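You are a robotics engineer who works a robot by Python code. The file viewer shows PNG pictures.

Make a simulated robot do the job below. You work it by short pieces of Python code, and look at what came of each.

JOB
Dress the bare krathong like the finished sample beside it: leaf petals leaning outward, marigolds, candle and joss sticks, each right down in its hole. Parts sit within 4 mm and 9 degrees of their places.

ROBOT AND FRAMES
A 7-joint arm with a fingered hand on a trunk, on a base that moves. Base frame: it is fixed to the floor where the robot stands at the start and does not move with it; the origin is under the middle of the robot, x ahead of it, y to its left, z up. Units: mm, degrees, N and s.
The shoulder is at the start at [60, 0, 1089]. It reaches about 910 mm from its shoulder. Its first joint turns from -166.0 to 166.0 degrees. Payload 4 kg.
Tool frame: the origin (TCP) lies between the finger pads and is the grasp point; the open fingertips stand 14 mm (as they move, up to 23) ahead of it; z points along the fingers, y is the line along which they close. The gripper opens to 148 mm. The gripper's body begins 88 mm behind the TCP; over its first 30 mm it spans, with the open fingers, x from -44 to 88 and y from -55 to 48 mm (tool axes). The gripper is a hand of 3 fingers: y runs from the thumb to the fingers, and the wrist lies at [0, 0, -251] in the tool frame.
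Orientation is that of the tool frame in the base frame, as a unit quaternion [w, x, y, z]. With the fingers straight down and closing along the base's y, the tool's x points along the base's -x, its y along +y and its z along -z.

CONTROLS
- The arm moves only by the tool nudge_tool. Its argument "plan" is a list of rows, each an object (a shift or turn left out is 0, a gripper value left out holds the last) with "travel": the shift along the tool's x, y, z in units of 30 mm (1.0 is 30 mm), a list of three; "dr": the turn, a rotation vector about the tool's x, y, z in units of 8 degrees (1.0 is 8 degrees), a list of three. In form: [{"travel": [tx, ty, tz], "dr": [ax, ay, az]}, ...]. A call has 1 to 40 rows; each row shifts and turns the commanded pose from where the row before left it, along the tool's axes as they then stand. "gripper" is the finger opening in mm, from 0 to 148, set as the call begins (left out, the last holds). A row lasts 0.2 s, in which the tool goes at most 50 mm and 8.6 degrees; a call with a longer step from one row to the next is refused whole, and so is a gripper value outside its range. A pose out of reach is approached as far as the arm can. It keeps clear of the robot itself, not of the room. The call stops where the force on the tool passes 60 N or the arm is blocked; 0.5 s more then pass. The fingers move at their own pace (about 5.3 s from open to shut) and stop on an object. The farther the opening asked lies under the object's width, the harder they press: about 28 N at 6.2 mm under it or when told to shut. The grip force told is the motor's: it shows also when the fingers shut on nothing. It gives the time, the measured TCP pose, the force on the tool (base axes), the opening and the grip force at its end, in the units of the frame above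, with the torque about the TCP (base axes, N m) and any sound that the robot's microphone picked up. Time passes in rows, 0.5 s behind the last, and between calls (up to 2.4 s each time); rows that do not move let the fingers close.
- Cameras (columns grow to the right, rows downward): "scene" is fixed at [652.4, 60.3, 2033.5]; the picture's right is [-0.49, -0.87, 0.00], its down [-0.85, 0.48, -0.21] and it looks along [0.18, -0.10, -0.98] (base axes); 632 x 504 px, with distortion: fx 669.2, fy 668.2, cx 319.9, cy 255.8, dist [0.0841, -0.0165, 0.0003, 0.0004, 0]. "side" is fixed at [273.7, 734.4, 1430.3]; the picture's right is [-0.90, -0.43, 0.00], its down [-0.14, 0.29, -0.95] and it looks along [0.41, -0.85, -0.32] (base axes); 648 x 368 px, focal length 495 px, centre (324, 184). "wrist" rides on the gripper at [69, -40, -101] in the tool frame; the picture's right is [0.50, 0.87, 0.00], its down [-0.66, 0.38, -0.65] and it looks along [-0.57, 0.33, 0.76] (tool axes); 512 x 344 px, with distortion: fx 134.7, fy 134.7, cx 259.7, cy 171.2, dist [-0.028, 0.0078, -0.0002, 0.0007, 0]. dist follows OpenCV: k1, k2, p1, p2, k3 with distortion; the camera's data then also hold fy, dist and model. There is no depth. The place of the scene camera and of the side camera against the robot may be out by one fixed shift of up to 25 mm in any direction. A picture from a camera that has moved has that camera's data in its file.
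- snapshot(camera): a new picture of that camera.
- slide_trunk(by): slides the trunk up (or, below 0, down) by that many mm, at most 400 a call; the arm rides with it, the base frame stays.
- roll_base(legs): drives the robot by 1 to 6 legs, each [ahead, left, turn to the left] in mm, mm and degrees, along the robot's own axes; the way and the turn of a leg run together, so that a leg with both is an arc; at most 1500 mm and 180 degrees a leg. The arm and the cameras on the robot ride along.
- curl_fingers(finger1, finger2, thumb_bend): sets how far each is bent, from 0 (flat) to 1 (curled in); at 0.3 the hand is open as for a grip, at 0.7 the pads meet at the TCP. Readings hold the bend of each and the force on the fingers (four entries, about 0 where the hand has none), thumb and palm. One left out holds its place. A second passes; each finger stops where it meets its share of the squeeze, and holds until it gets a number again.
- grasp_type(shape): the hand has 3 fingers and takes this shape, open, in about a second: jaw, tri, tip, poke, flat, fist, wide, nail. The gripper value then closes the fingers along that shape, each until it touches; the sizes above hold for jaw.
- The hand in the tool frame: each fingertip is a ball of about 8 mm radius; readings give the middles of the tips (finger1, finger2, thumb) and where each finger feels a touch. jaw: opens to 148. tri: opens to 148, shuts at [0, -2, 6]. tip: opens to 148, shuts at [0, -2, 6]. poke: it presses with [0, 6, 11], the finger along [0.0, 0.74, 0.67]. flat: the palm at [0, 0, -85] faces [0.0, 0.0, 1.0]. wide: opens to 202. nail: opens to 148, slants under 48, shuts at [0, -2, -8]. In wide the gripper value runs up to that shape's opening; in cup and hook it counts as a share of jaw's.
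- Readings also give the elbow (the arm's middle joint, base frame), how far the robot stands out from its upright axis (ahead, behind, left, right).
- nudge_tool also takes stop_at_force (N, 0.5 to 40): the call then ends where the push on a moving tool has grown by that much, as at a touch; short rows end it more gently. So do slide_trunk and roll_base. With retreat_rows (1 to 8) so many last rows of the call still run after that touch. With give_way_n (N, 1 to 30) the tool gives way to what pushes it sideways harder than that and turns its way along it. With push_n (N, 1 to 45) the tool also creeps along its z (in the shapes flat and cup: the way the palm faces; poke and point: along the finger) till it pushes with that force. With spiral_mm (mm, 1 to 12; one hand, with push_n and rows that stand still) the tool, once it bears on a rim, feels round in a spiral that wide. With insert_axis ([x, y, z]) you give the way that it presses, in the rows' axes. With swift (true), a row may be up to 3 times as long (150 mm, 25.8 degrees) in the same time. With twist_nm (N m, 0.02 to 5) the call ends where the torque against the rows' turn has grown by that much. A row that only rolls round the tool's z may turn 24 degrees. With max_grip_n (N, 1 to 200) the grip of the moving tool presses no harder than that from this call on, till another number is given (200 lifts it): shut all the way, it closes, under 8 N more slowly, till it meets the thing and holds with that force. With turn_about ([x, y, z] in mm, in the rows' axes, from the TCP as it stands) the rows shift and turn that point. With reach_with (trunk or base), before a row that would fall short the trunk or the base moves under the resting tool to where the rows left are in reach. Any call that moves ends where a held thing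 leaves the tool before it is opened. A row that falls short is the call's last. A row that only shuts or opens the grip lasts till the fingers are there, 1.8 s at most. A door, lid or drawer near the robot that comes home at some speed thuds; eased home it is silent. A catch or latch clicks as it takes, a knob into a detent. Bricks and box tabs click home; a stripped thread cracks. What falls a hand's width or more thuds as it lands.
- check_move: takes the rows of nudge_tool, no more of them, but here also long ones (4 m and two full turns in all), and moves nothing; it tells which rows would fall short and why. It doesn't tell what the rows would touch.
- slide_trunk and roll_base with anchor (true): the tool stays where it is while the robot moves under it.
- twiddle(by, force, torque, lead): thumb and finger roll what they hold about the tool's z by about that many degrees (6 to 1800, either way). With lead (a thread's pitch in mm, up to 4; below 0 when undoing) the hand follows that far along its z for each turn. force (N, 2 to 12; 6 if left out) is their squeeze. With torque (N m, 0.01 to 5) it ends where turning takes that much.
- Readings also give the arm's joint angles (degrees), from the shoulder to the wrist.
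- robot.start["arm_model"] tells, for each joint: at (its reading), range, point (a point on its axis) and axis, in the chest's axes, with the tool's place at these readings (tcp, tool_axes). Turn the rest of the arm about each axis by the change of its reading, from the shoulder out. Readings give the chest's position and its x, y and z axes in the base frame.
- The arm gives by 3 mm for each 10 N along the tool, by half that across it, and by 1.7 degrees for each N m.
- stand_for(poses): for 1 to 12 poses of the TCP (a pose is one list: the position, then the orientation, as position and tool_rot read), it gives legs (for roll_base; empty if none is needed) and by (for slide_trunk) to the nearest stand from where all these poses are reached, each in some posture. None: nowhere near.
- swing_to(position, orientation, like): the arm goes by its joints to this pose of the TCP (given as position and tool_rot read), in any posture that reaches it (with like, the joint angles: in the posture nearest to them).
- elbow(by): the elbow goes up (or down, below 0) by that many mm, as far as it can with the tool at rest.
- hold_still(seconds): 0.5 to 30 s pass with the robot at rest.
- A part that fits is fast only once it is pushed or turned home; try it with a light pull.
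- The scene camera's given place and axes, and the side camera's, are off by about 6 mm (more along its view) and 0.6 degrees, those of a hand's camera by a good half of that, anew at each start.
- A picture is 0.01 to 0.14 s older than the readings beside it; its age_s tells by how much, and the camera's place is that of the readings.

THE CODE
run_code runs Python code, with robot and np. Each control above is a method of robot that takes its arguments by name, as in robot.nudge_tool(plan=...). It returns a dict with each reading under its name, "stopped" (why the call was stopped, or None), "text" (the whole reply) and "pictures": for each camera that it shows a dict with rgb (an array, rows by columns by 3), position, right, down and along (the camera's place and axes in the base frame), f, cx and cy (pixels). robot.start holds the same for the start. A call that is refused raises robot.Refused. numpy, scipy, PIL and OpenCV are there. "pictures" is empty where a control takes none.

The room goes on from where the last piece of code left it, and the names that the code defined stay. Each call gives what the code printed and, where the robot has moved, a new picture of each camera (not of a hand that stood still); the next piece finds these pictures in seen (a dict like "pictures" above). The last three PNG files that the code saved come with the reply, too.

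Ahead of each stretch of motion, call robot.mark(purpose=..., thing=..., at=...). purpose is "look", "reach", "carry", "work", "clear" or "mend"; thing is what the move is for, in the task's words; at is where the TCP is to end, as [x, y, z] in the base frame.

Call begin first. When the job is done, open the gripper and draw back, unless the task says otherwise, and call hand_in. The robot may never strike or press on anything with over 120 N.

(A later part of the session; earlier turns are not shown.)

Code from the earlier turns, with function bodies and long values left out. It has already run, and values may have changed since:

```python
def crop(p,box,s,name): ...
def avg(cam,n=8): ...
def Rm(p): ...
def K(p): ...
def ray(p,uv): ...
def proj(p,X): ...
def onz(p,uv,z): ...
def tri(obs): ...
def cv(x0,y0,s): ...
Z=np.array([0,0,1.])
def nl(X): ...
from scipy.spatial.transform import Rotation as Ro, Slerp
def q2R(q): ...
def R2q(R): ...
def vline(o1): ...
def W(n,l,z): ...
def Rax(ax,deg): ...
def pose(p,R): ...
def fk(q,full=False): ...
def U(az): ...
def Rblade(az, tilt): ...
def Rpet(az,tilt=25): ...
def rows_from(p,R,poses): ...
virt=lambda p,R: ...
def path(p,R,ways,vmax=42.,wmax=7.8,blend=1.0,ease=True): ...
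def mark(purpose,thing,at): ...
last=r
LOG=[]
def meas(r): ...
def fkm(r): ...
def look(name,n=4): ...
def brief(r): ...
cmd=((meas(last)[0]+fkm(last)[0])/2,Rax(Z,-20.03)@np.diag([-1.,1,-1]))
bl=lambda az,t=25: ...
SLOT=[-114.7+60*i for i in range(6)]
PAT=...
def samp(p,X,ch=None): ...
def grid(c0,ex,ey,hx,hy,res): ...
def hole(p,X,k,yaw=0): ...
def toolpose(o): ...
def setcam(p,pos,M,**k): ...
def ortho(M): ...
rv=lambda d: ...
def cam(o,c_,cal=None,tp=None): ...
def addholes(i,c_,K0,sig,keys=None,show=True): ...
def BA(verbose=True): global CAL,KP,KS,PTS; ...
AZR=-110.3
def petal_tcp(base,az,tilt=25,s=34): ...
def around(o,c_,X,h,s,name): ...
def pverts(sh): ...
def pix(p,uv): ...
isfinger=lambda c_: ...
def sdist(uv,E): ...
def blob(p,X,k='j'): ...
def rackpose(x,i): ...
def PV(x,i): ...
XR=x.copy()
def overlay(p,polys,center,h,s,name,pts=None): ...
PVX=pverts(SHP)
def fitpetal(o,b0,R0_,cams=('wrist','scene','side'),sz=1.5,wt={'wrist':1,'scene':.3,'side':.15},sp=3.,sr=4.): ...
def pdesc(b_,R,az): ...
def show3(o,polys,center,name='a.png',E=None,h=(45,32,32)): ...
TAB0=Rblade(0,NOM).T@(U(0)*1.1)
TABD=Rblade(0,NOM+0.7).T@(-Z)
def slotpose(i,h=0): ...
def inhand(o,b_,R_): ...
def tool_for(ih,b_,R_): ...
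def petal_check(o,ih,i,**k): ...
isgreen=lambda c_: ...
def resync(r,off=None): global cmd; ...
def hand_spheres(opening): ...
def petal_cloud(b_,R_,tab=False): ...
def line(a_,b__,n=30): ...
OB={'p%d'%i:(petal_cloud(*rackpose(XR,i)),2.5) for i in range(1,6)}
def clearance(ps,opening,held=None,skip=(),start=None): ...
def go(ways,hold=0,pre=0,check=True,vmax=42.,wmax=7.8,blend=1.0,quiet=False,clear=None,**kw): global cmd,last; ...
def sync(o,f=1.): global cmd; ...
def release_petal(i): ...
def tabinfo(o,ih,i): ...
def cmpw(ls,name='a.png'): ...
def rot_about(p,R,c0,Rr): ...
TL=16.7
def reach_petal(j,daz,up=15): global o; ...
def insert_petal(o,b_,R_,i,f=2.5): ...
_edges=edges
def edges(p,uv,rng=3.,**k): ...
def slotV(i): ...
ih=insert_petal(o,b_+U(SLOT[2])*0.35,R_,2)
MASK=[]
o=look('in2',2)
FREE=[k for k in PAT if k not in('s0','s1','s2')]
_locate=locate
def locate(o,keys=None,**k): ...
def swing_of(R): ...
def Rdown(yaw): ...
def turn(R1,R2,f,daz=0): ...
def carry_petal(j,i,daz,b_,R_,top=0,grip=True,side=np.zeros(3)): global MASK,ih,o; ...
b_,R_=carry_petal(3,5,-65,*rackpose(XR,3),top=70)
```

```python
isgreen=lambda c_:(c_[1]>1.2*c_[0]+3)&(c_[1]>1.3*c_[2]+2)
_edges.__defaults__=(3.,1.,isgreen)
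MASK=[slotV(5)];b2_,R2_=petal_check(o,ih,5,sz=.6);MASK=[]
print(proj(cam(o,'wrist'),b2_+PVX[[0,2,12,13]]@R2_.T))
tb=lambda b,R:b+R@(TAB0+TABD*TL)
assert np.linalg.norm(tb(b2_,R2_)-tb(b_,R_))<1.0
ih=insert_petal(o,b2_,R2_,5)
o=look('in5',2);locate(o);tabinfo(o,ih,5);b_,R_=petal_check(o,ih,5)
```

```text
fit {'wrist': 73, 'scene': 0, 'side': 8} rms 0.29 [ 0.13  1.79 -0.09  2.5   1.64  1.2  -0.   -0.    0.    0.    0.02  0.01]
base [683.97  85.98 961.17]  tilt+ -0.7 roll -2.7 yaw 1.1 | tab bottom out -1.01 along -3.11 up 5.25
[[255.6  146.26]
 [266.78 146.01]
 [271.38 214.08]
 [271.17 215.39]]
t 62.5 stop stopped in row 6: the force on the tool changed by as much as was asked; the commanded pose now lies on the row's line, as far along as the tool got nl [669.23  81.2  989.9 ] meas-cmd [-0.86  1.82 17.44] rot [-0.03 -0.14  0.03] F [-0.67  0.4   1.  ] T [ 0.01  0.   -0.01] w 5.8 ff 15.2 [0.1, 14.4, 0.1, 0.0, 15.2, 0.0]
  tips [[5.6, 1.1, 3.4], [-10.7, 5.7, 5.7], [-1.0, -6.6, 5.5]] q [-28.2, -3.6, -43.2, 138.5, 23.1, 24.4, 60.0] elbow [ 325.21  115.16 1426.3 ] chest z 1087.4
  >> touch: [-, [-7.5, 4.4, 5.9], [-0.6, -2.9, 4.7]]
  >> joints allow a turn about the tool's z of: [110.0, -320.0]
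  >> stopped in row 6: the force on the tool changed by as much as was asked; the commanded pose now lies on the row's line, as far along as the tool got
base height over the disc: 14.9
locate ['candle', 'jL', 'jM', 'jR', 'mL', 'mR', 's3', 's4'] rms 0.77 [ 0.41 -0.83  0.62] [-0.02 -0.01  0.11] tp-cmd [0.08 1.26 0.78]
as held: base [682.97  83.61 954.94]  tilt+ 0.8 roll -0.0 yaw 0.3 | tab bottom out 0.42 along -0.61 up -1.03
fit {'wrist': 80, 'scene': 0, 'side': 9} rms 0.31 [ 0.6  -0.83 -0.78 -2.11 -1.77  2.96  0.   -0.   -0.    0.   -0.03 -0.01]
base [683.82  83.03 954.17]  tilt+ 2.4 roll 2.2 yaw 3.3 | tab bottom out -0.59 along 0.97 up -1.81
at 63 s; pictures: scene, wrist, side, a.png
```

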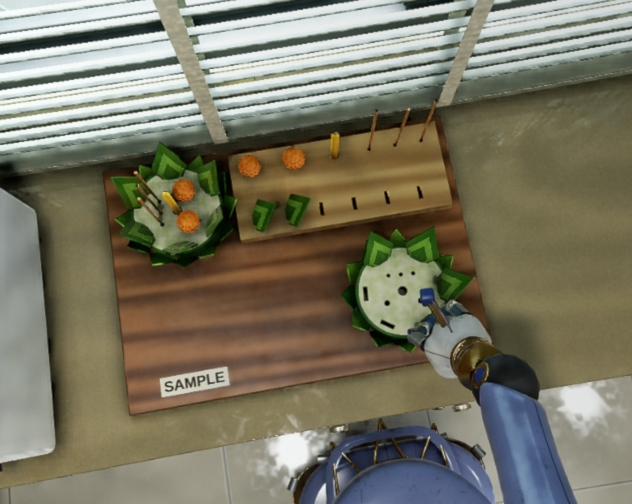

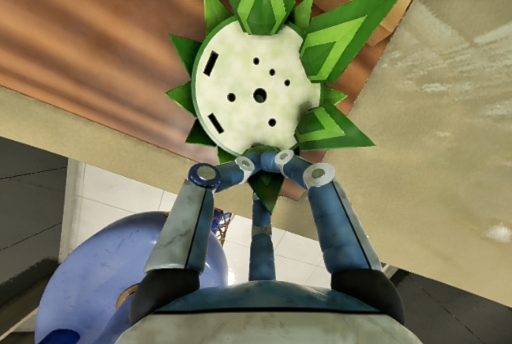

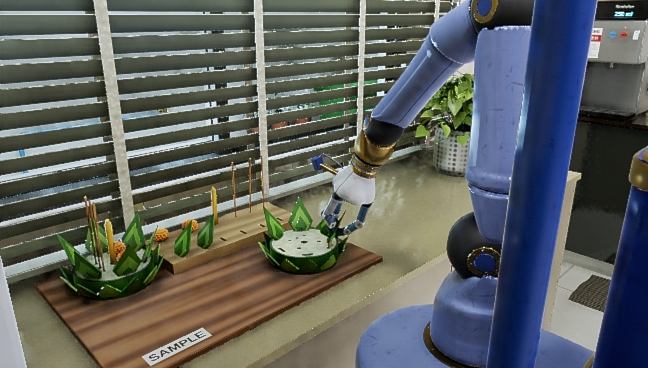

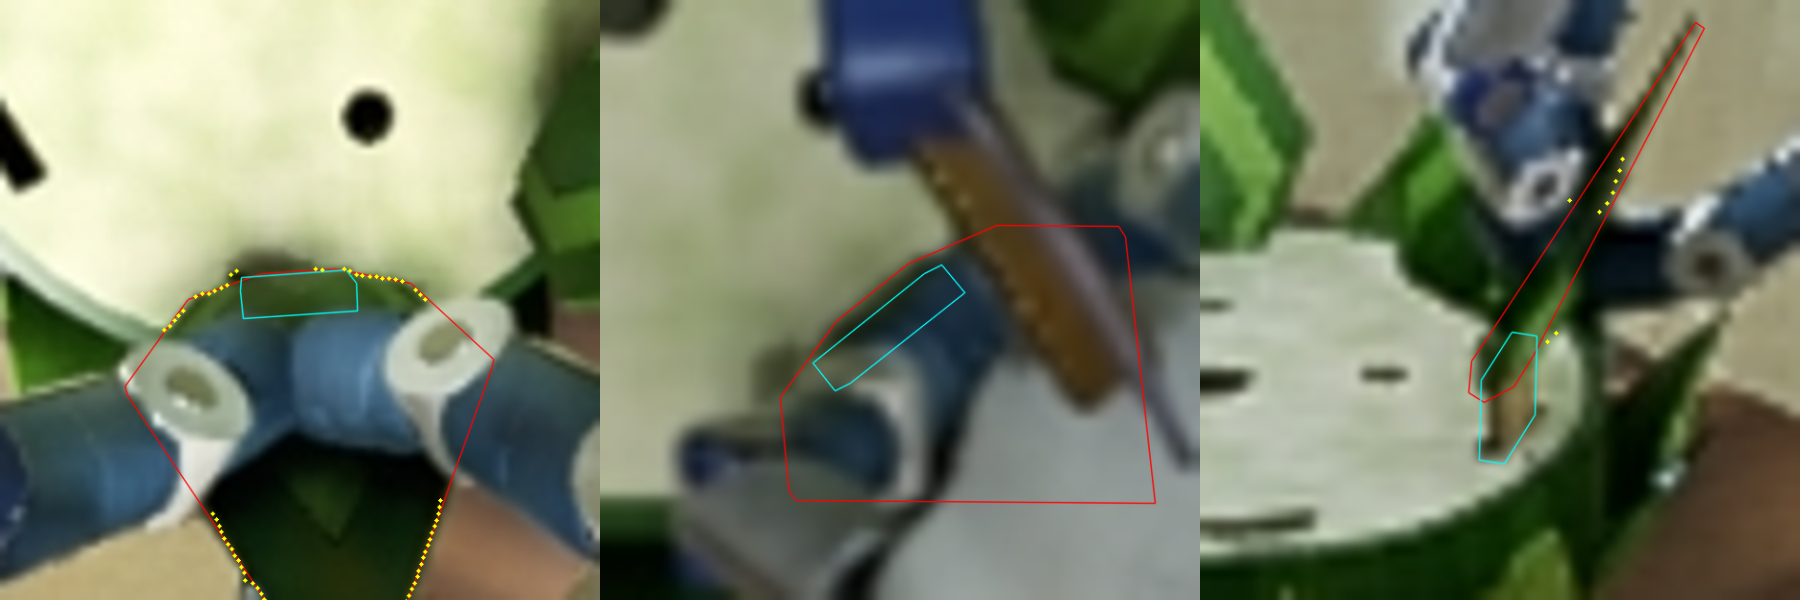

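```python
def insert_petal(o,b_,R_,i,f=2.5,out=-.6,along=-.4,yaw=.8,h0=1.5):
    ih=inhand(o,b_,R_);off=o['tp'][0]-cmd[0];dR=cmd[1]@o['tp'][1].T
    def T(h,v):
        b,R=slotpose(i,h);t=tool_for(ih,b+U(SLOT[i])*out+U(SLOT[i]+90)*along,Rax(Z,yaw)@R);return t[0]-off,dR@t[1],v
    r=go([T(TL+h0,2.5),T(TL-3.5,1.4),T(2,4.5),T(-2.5,1.4)],stop_at_force=f,blend=.5,wmax=2.5)
    z=(meas(r)[0][2]+fkm(r)[0][2])/2;print('base height over the disc: %.1f'%(z-tool_for(ih,*slotpose(i,0))[0][2]))
    if r['stopped']:resync(r)
    return ih
ih=insert_petal(o,b_,R_,5,out=-.8,h0=0)
o=look('in5b',2);locate(o);tabinfo(o,ih,5);b_,R_=petal_check(o,ih,5)
```

```text
t 65.0 stop None nl [672.59  80.37 976.2 ] meas-cmd [0.63 0.39 2.97] rot [-0.44 -0.05  0.14] F [-1.04 -0.05  1.4 ] T [ 0.01  0.04 -0.01] w 5.7 ff 15.3 [0.1, 14.3, 0.0, 0.1, 15.3, 0.0]
  tips [[5.6, 1.1, 3.4], [-10.7, 5.7, 5.7], [-1.0, -6.6, 5.5]] q [-27.4, 0.9, -43.0, 137.5, 28.7, 25.0, 57.7] elbow [ 348.04  126.81 1423.6 ] chest z 1087.4
  >> touch: [-, [-6.6, 3.2, 5.8], [-0.3, -4.0, 4.2]]
  >> joints allow a turn about the tool's z of: [110.0, -230.0]
base height over the disc: -0.7
locate ['candle', 'jL', 'jM', 'jR', 'mL', 'mR', 's3', 's4'] rms 0.79 [ 0.06 -0.77 -0.16] [-0.02  0.    0.06] tp-cmd [1.02 0.72 2.39]
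as held: base [685.18  83.11 938.38]  tilt+ 0.6 roll 0.4 yaw 0.8 | tab bottom out -1.31 along 0.89 up -17.58
fit {'wrist': 79, 'scene': 0, 'side': 18} rms 0.26 [-0.42 -0.06 -0.22 -0.37 -0.37 -0.94  0.    0.    0.    0.   -0.06 -0.04]
base [684.8   82.91 938.16]  tilt+ 0.9 roll 0.8 yaw -0.2 | tab bottom out -0.98 along 1.01 up -17.81
at 65 s; pictures: scene, wrist, side, a.png
```

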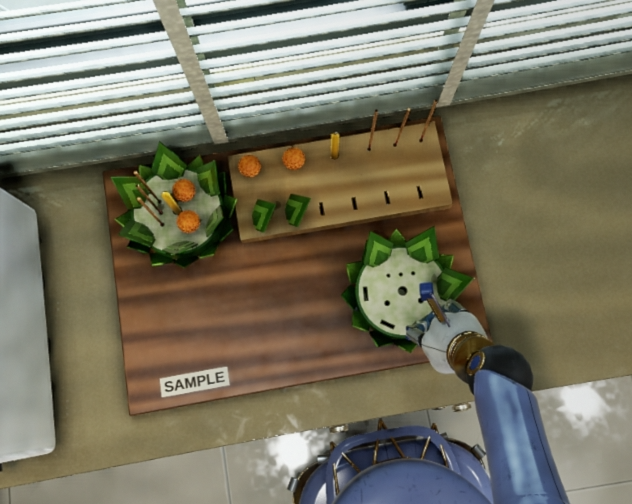

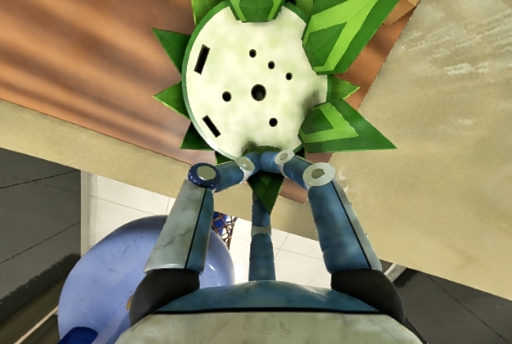

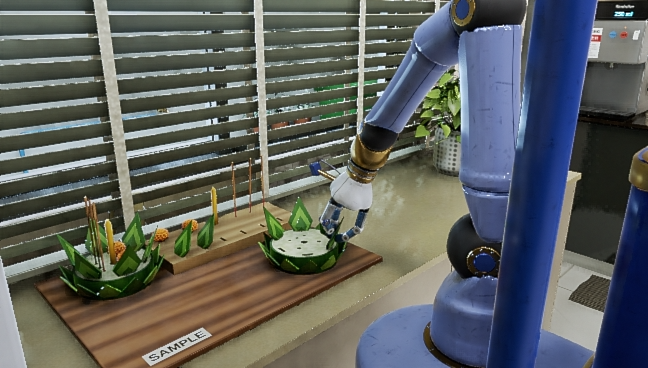

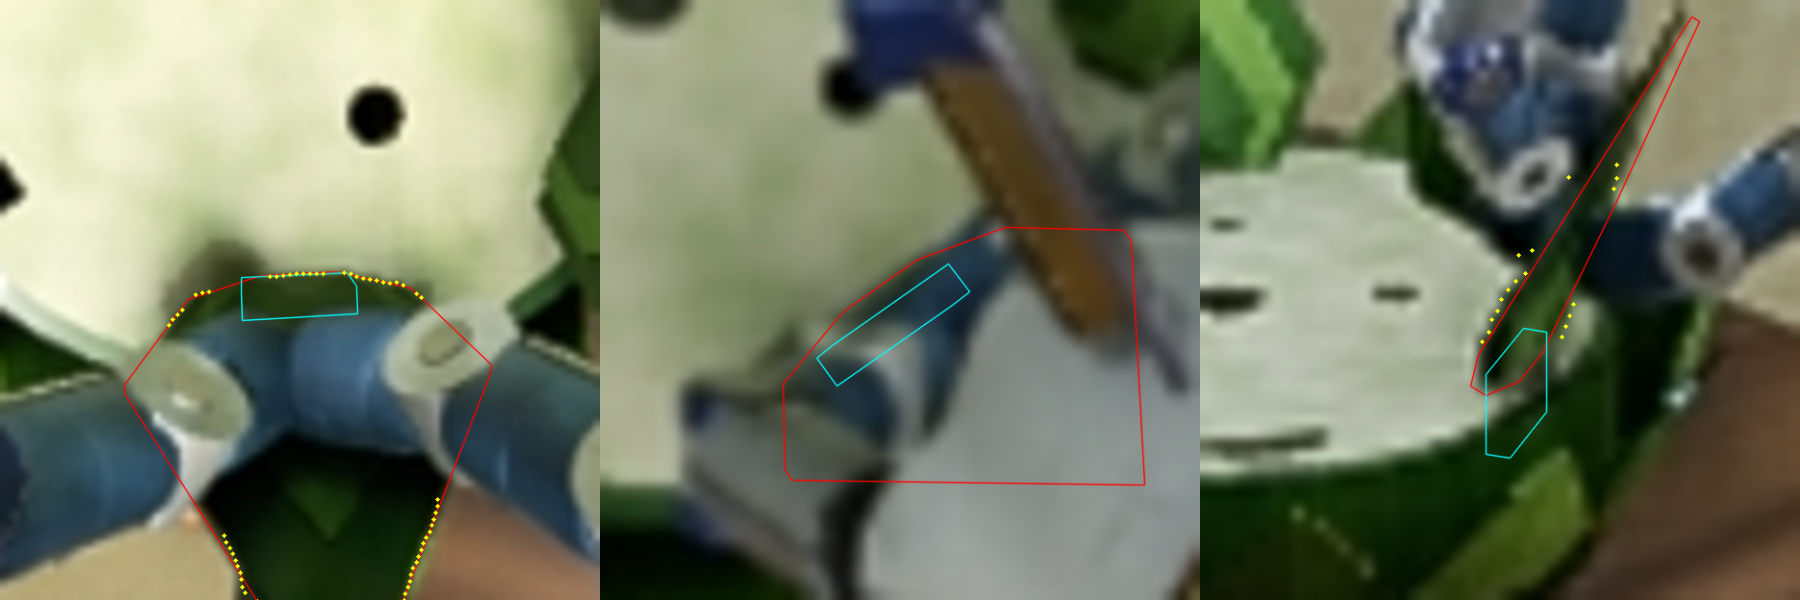

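```python
sync(o,.4)
release_petal(5)
b_,R_=reach_petal(4,65,up=22)
b_,R_=carry_petal(4,4,-125,*rackpose(XR,4),top=10,side=W(-5,10,0))
```

```text
clearance (14 rows) {'k5': (7.2, 1), 'k2': (6.4, 7), 'p4': (6.4, 12), 'p5': (19.0, 13), 'rack': (12.6, 13)}
t 70.7 stop None nl [899.2  253.05 962.4 ] meas-cmd [-1.98 -0.27 -0.05] rot [-0.19 -0.03  0.16] F [-0.09 -0.03 -0.7 ] T [-0.02 -0.02  0.  ] w 30.8 ff 0.0 [0.0, 0.1, 0.1, 0.0, 0.0, 0.0]
  tips [[19.8, 11.9, 6.6], [-21.0, 12.2, 6.2], [0.3, -23.9, 7.1]] q [-14.7, 51.3, -25.1, 63.6, 46.2, 74.8, 12.9] elbow [ 587.43  184.6  1273.3 ] chest z 1087.8
  >> joints allow a turn about the tool's z of: [160.0, -230.0]
locate: too few
fit {'wrist': 94, 'scene': 10, 'side': 17} rms 0.45 [ 0.12 -0.39 -1.43  1.4  -2.31  3.4   0.   -0.    0.01  0.03 -0.02 -0.04]
base [900.95 266.3  924.07]  tilt+ 6.2 roll 1.7 yaw 3.6 [ -0.66 -12.81  38.32]
t 72.5 stop None nl [899.11 253.01 962.6 ] meas-cmd [-2.08 -0.3   0.15] rot [-0.19 -0.03  0.16] F [ 0.13 -0.38  0.  ] T [ 0.05  0.01 -0.03] w 6.0 ff 15.3 [14.4, 14.5, 0.0, 0.0, 12.9, 0.0]
  tips [[5.8, 2.1, 5.2], [-11.1, 5.6, 5.3], [-0.1, -6.7, 5.1]] q [-14.7, 51.3, -25.1, 63.6, 46.2, 74.7, 12.9] elbow [ 587.86  187.62 1274.2 ] chest z 1087.8
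  >> mean force: [0.19, -0.07, 0.07]
  >> touch: [[1.8, 2.1, 6.5], [-6.5, 3.2, 5.2], [-0.9, -2.8, 5.3]]
  >> joints allow a turn about the tool's z of: [160.0, -230.0]
fit {'wrist': 80} rms 0.45 [-0.59  0.23 -0.07 -1.53  0.32  1.84 -0.   -0.  ]
base [900.07 266.65 925.43]  tilt+ 2.5 roll 0.3 yaw 2.0
clearance (17 rows) {'p5': (21.3, 0), 'rack': (25.6, 0), 'k2': (28.9, 2), 'k5': (22.1, 16)}
t 77.2 stop None nl [682.45 148.41 998.3 ] meas-cmd [ 1.84 -0.45  0.29] rot [0.05 0.1  0.29] F [ 0.29 -0.22 -0.2 ] T [-0.04  0.05  0.01] w 5.5 ff 15.1 [14.7, 16.9, 0.1, 0.1, 11.6, 0.0]
  tips [[6.2, 3.6, 5.9], [-11.6, 6.0, 4.7], [-0.1, -6.7, 5.1]] q [-93.6, 28.6, -93.4, 130.9, 23.7, 36.0, 140.0] elbow [ 337.89  297.42 1383.8 ] chest z 1087.8
  >> touch: [[1.4, 2.8, 5.8], [-6.9, 4.6, 4.5], [-1.8, -3.7, 5.2]]
  >> joints allow a turn about the tool's z of: [70.0, -360.0]
locate ['candle', 'jL', 'jM', 'mL', 'mR'] rms 0.72 [-0.9  -0.71  0.43] [-0.01  0.   -0.08] tp-cmd [-0.03 -0.91  0.69]
fit {'wrist': 71, 'scene': 0, 'side': 31} rms 0.30 [-0.02  0.82 -0.16  2.37  2.42  0.67 -0.   -0.   -0.   -0.    0.15  0.02]
base [689.05 141.56 961.49]  tilt+ -2.7 roll 0.7 yaw 0.9 | tab bottom out 1.21 along 0.58 up 5.62
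as held: base [689.34 140.79 961.64]  tilt+ 0.6 roll 0.1 yaw 0.2 | tab bottom out -0.44 along 0.83 up 5.68
at 77 s; pictures: scene, wrist, side, a.png, b.png
```

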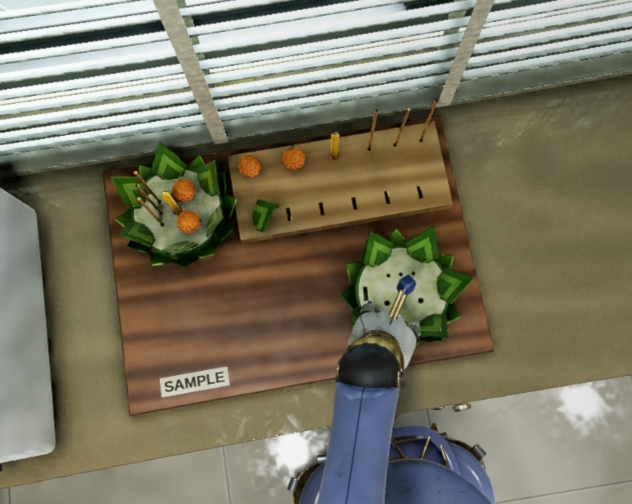

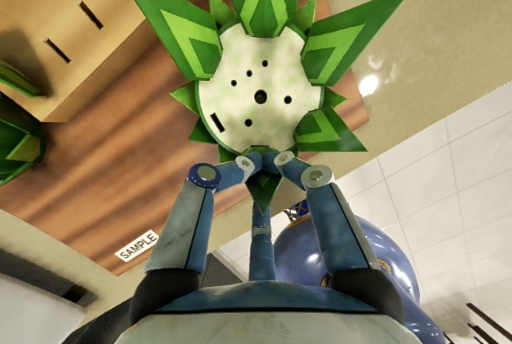

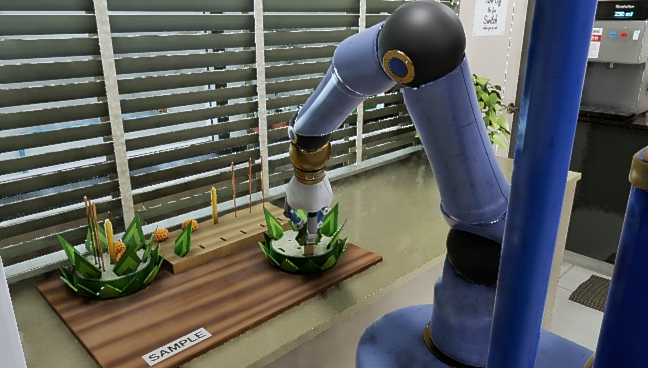

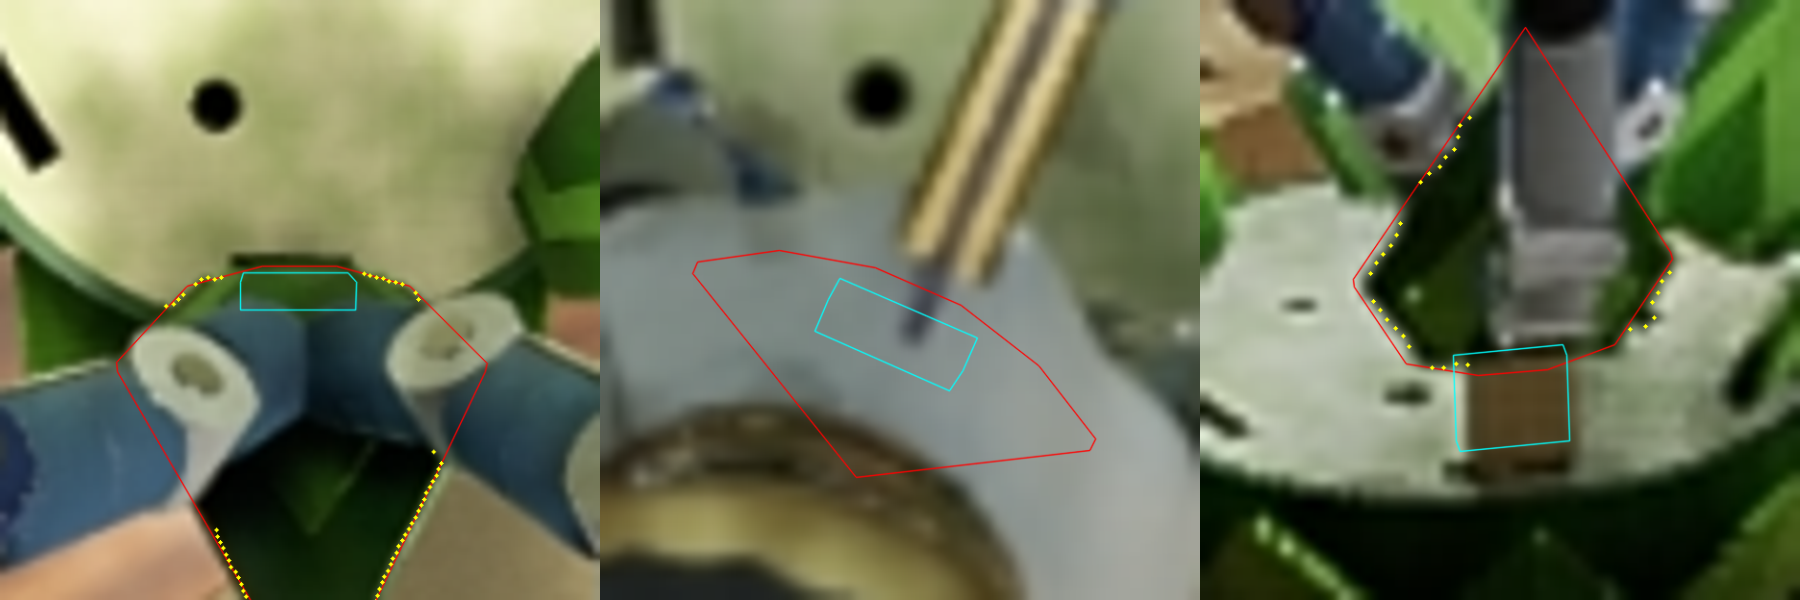

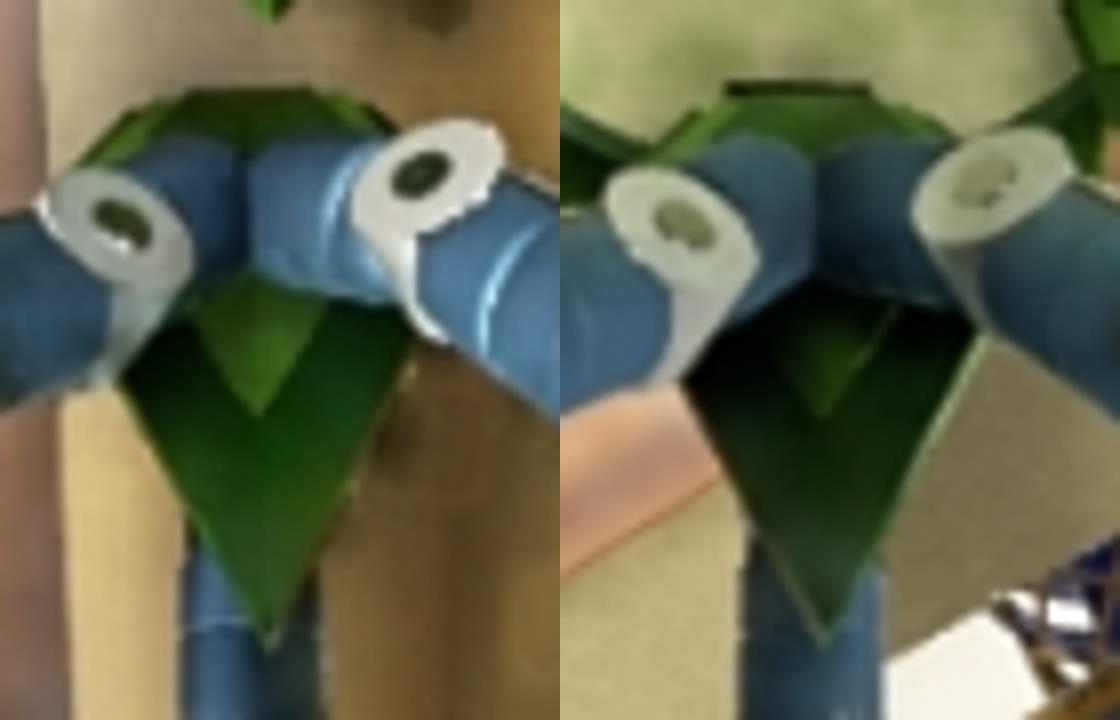

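```python
ih=insert_petal(o,b_,R_,4,out=-.7,along=-.5,h0=2)
o=look('in4',2);locate(o);tabinfo(o,ih,4);b_,R_=petal_check(o,ih,4)
```

```text
t 80.3 stop stopped in row 12: the force on the tool changed by as much as was asked; the commanded pose now lies on the row's line, as far along as the tool got nl [679.41 148.93 972.9 ] meas-cmd [-0.4  -0.97  0.3 ] rot [0.06 0.2  0.24] F [0.63 0.01 1.  ] T [-0.01 -0.   -0.01] w 6.3 ff 14.4 [14.7, 17.7, 0.1, 0.0, 11.4, 0.1]
  tips [[6.2, 3.6, 5.9], [-11.6, 6.0, 4.7], [0.1, -7.3, 3.9]] q [-92.9, 30.0, -89.4, 135.2, 26.9, 27.8, 140.3] elbow [ 337.25  305.57 1378.8 ] chest z 1087.7
  >> touch: [[1.3, 3.9, 6.2], [-6.1, 4.5, 4.9], [-1.3, -4.5, 5.9]]
  >> joints allow a turn about the tool's z of: [70.0, -360.0]
  >> stopped in row 12: the force on the tool changed by as much as was asked; the commanded pose now lies on the row's line, as far along as the tool got
base height over the disc: -2.0
locate ['candle', 'jL', 'jM', 'jR', 'mR'] rms 1.98 [-0.21 -0.4   1.7 ] [-0.02 -0.    0.02] tp-cmd [-0.24 -0.09  2.11]
as held: base [690.05 142.57 939.32]  tilt+ 0.6 roll -0.0 yaw 0.9 | tab bottom out 0.03 along -1.05 up -16.64
fit {'wrist': 85, 'scene': 0, 'side': 20} rms 0.19 [-0.37 -0.31 -1.58 -0.97 -0.97 -0.65 -0.   -0.    0.   -0.    0.03 -0.01]
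base [689.81 142.16 937.74]  tilt+ 2.0 roll -0.2 yaw 0.2 | tab bottom out -0.41 along -0.65 up -18.24
at 80 s; pictures: scene, wrist, side, a.png
```

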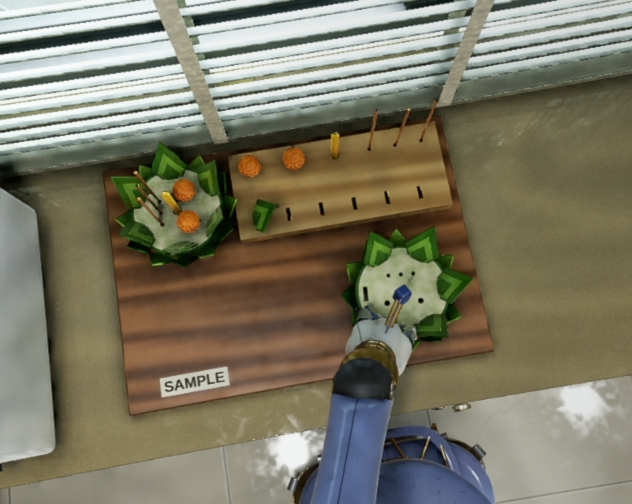

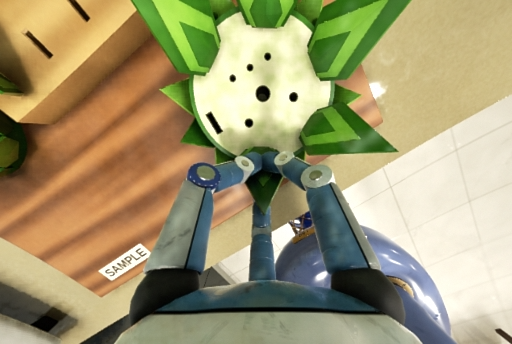

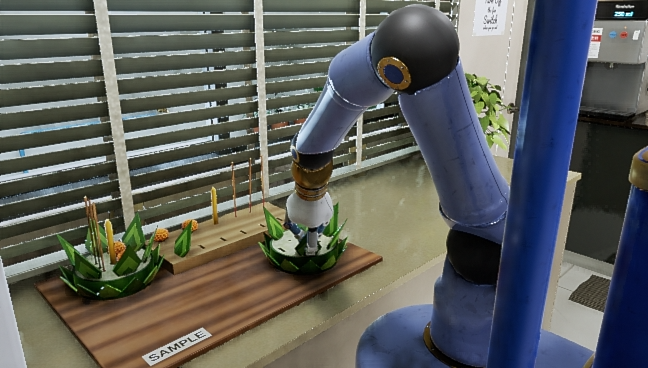

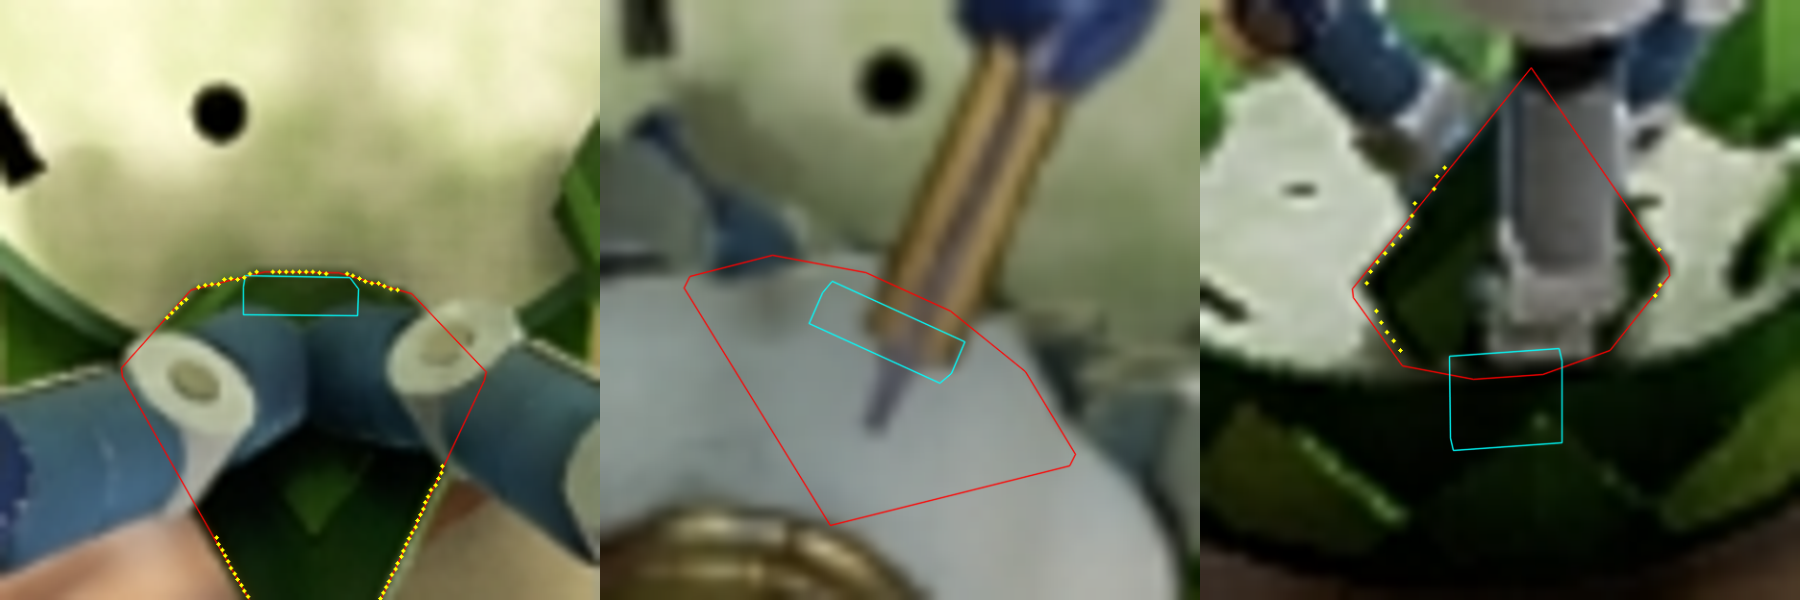

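```python
release_petal(4)
b_,R_=reach_petal(5,125,up=15)
b_,R_=carry_petal(5,3,175,*rackpose(XR,5),top=10,side=W(-15,5,0))
```

```text
clearance (21 rows) {'k4': (9.9, 1), 'p5': (6.2, 19), 'rack': (12.5, 20)}
t 87.4 stop None nl [901.86 309.01 962.8 ] meas-cmd [-0.45 -0.06  0.35] rot [-0.05 -0.1   0.15] F [-0.63 -0.33 -0.3 ] T [-0.01 -0.04  0.01] w 31.3 ff 0.1 [0.0, 0.1, 0.0, 0.0, 0.0, 0.0]
  tips [[21.4, 12.2, 6.2], [-20.5, 11.7, 5.4], [0.3, -24.0, 6.3]] q [-20.9, 52.8, -27.8, 61.4, 49.0, 74.4, 17.5] elbow [ 583.8  218.1 1265.7] chest z 1087.3
  >> joints allow a turn about the tool's z of: [160.0, -230.0]
locate: too few
fit {'wrist': 121, 'scene': 7, 'side': 20} rms 0.27 [ 0.9   0.73 -0.07  0.61  0.12  0.22  0.   -0.    0.16  0.    0.07  0.02]
base [902.43 323.37 925.43]  tilt+ 4.5 roll 0.3 yaw 0.2 [ -0.42 -14.02  37.16]
t 89.1 stop None nl [901.87 308.69 963.  ] meas-cmd [-0.44 -0.38  0.55] rot [-0.14 -0.12  0.03] F [-0.32 -0.01  0.1 ] T [-0.01 -0.03 -0.02] w 8.4 ff 15.3 [12.0, 15.2, 0.0, 0.0, 11.3, 0.0]
  tips [[7.1, 0.6, 4.2], [-10.0, 5.6, 6.0], [0.0, -8.2, 4.0]] q [-20.9, 52.8, -27.8, 61.5, 49.0, 74.4, 17.5] elbow [ 581.25  219.64 1267.1 ] chest z 1087.3
  >> mean force: [-0.1, -0.14, 0.11]
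  >> touch: [[2.2, 2.4, 4.6], [-5.9, 4.1, 5.8], [-2.1, -4.6, 4.5]]
  >> joints allow a turn about the tool's z of: [160.0, -230.0]
locate: too few
fit {'wrist': 88} rms 0.39 [ 0.69  0.8  -0.07 -1.99  0.16  1.12  0.   -0.  ]
base [902.22 323.36 925.43]  tilt+ 2.0 roll 1.1 yaw 1.1
clearance (25 rows) {'rack': (19.2, 0), 'k2': (21.8, 24), 'k4': (22.1, 24)}
t 95.4 stop None nl [744.9  177.29 998.4 ] meas-cmd [-0.28 -1.01 -0.3 ] rot [ 0.03  0.03 -0.06] F [ 0.44  0.26 -0.6 ] T [0.03 0.01 0.  ] w 7.6 ff 14.7 [12.2, 18.6, 0.0, 0.0, 11.9, 0.1]
  tips [[5.9, 2.9, 4.8], [-10.0, 5.6, 6.0], [0.0, -8.2, 4.0]] q [-26.9, 26.1, -12.3, 97.1, -16.2, 67.4, -123.5] elbow [ 471.63  208.18 1376.2 ] chest z 1087.4
  >> touch: [[2.8, 2.4, 6.0], [-7.8, 4.2, 6.4], [-3.4, -5.3, 3.4]]
  >> joints allow a turn about the tool's z of: [360.0, -50.0]
locate ['candle', 'jL', 'jM', 'jR', 'mL', 'mR'] rms 0.74 [-0.82 -0.73  1.23] [-0.01  0.01 -0.09] tp-cmd [-1.9  -1.08  1.07]
fit {'wrist': 72, 'scene': 0, 'side': 10} rms 0.23 [ 0.43 -0.69 -0.05  1.18  0.24  0.61 -0.   -0.   -0.   -0.   -0.03  0.02]
base [741.64 164.29 962.  ]  tilt+ -0.2 roll 0.7 yaw 0.5 | tab bottom out -1.50 along 1.39 up 6.06
as held: base [741.01 164.8  962.06]  tilt+ 0.8 roll 0.0 yaw -0.1 | tab bottom out -1.34 along 1.84 up 6.09
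at 95 s; pictures: scene, wrist, side, a.png, b.png
```

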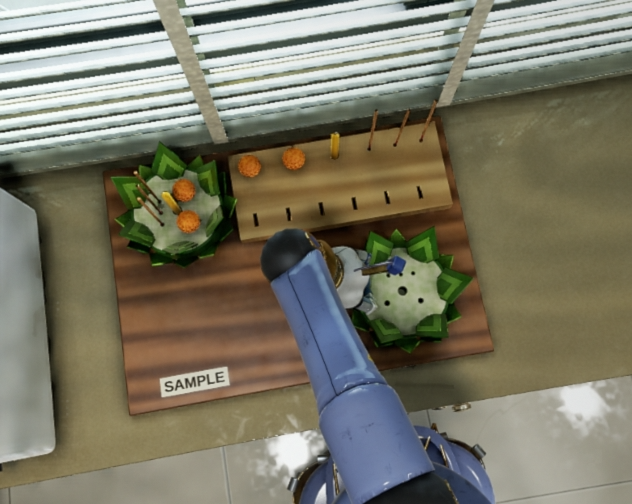

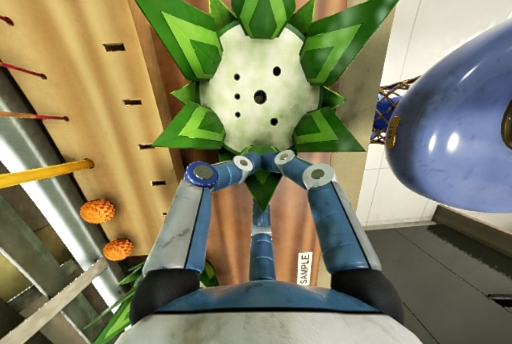

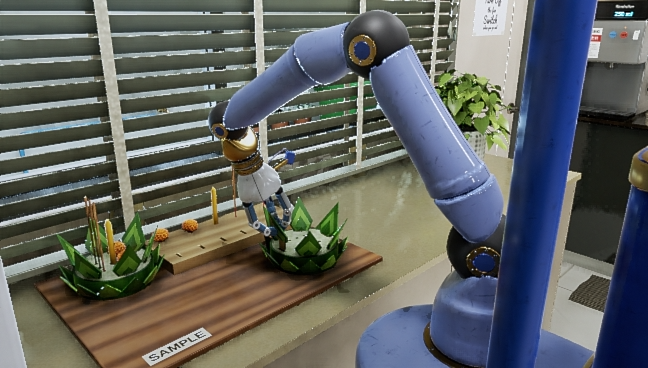

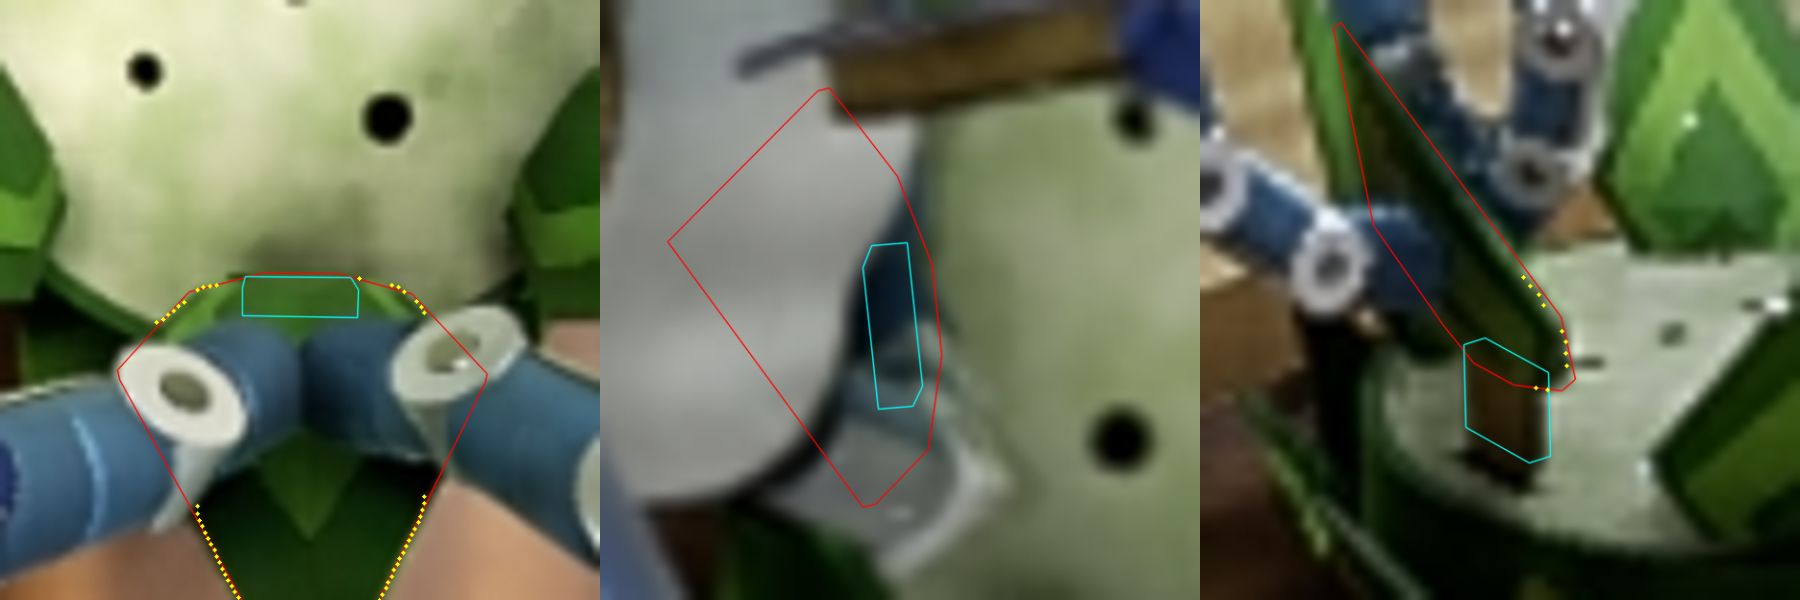

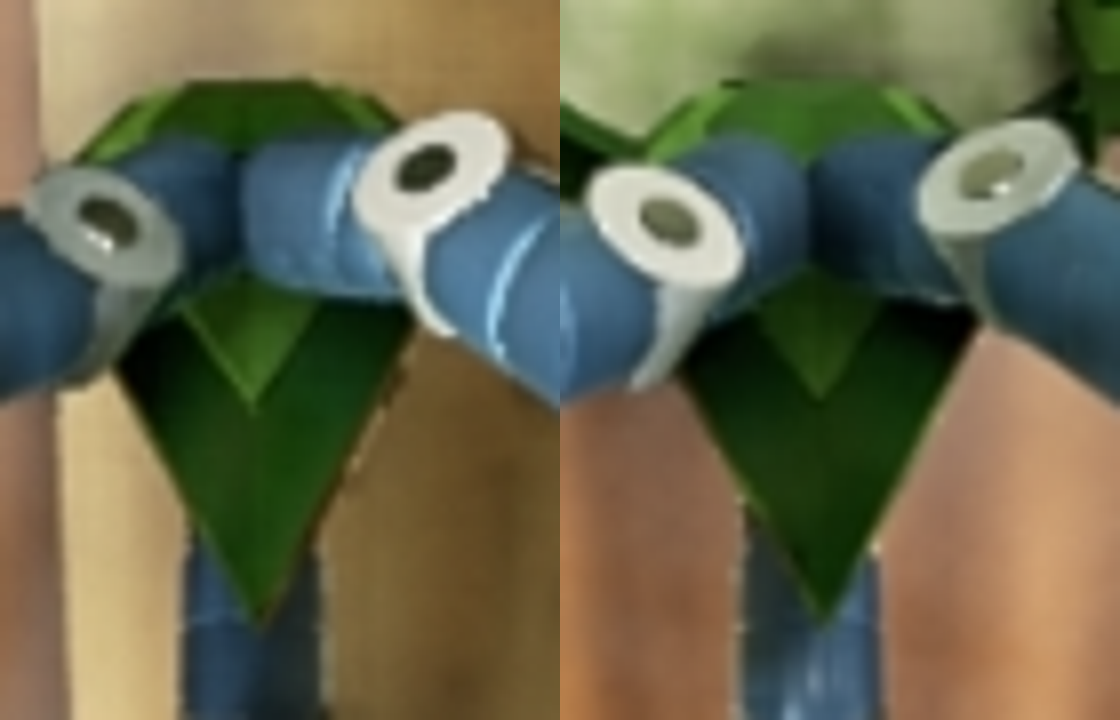

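```python
ih=insert_petal(o,b_,R_,3,out=-.8,along=-.3,h0=2)
o=look('in3',3);locate(o);tabinfo(o,ih,3);b_,R_=petal_check(o,ih,3)
print([(i,l['name']) for i,l in enumerate(LOG)])
```

```text
t 98.3 stop stopped in row 12: the force on the tool changed by as much as was asked; the commanded pose now lies on the row's line, as far along as the tool got nl [745.3  180.08 975.8 ] meas-cmd [-0.92  0.34  2.54] rot [ 0.04 -0.19  0.09] F [ 0.29 -0.22  1.1 ] T [-0.03  0.04  0.01] w 7.6 ff 14.9 [13.0, 18.8, 0.0, 0.0, 12.1, 0.1]
  tips [[5.9, 2.9, 4.8], [-10.0, 5.6, 6.0], [0.0, -8.2, 4.0]] q [-27.5, 28.0, -12.1, 98.9, -17.4, 63.6, -121.3] elbow [ 481.28  217.19 1369.6 ] chest z 1087.3
  >> touch: [[2.5, 4.9, 7.6], [-7.1, 3.7, 5.6], [-3.0, -4.8, 4.4]]
  >> joints allow a turn about the tool's z of: [360.0, -60.0]
  >> stopped in row 12: the force on the tool changed by as much as was asked; the commanded pose now lies on the row's line, as far along as the tool got
base height over the disc: -1.2
locate ['candle', 'jL', 'jM', 'jR', 'mL', 'mR'] rms 0.98 [-0.2  -0.67  0.15] [-0.01  0.    0.  ] tp-cmd [-1.03  0.04  0.28]
as held: base [744.26 166.31 938.29]  tilt+ 0.5 roll -0.2 yaw 1.0 | tab bottom out 0.55 along -1.30 up -17.68
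fit {'wrist': 88, 'scene': 0, 'side': 11} rms 0.23 [-0.64 -0.26 -0.39 -1.67  0.82 -1.35  0.   -0.   -0.    0.   -0.   -0.01]
base [743.75 165.85 937.9 ]  tilt+ 2.4 roll -0.2 yaw -0.4 | tab bottom out -0.49 along -0.85 up -18.09
[(0, 'start'), (1, 'base'), (2, 'mid1'), (3, 'pre6'), (4, 'at6'), (5, 'grip6'), (6, 'lift6'), (7, 'hov0'), (8, 'in0'), (9, 'at5'), (10, 'grip'), (11, 'hov'), (12, 'in1'), (13, 'in1b'), (14, 'in1c'), (15, 'at'), (16, 'grip'), (17, 'hov'), (18, 'in2'), (19, 'at'), (20, 'grip'), (21, 'hov'), (22, 'in5'), (23, 'in5b'), (24, 'at'), (25, 'grip'), (26, 'hov'), (27, 'in4'), (28, 'at'), (29, 'grip'), (30, 'hov'), (31, 'in3')]
at 98 s; pictures: scene, wrist, side, a.png
```

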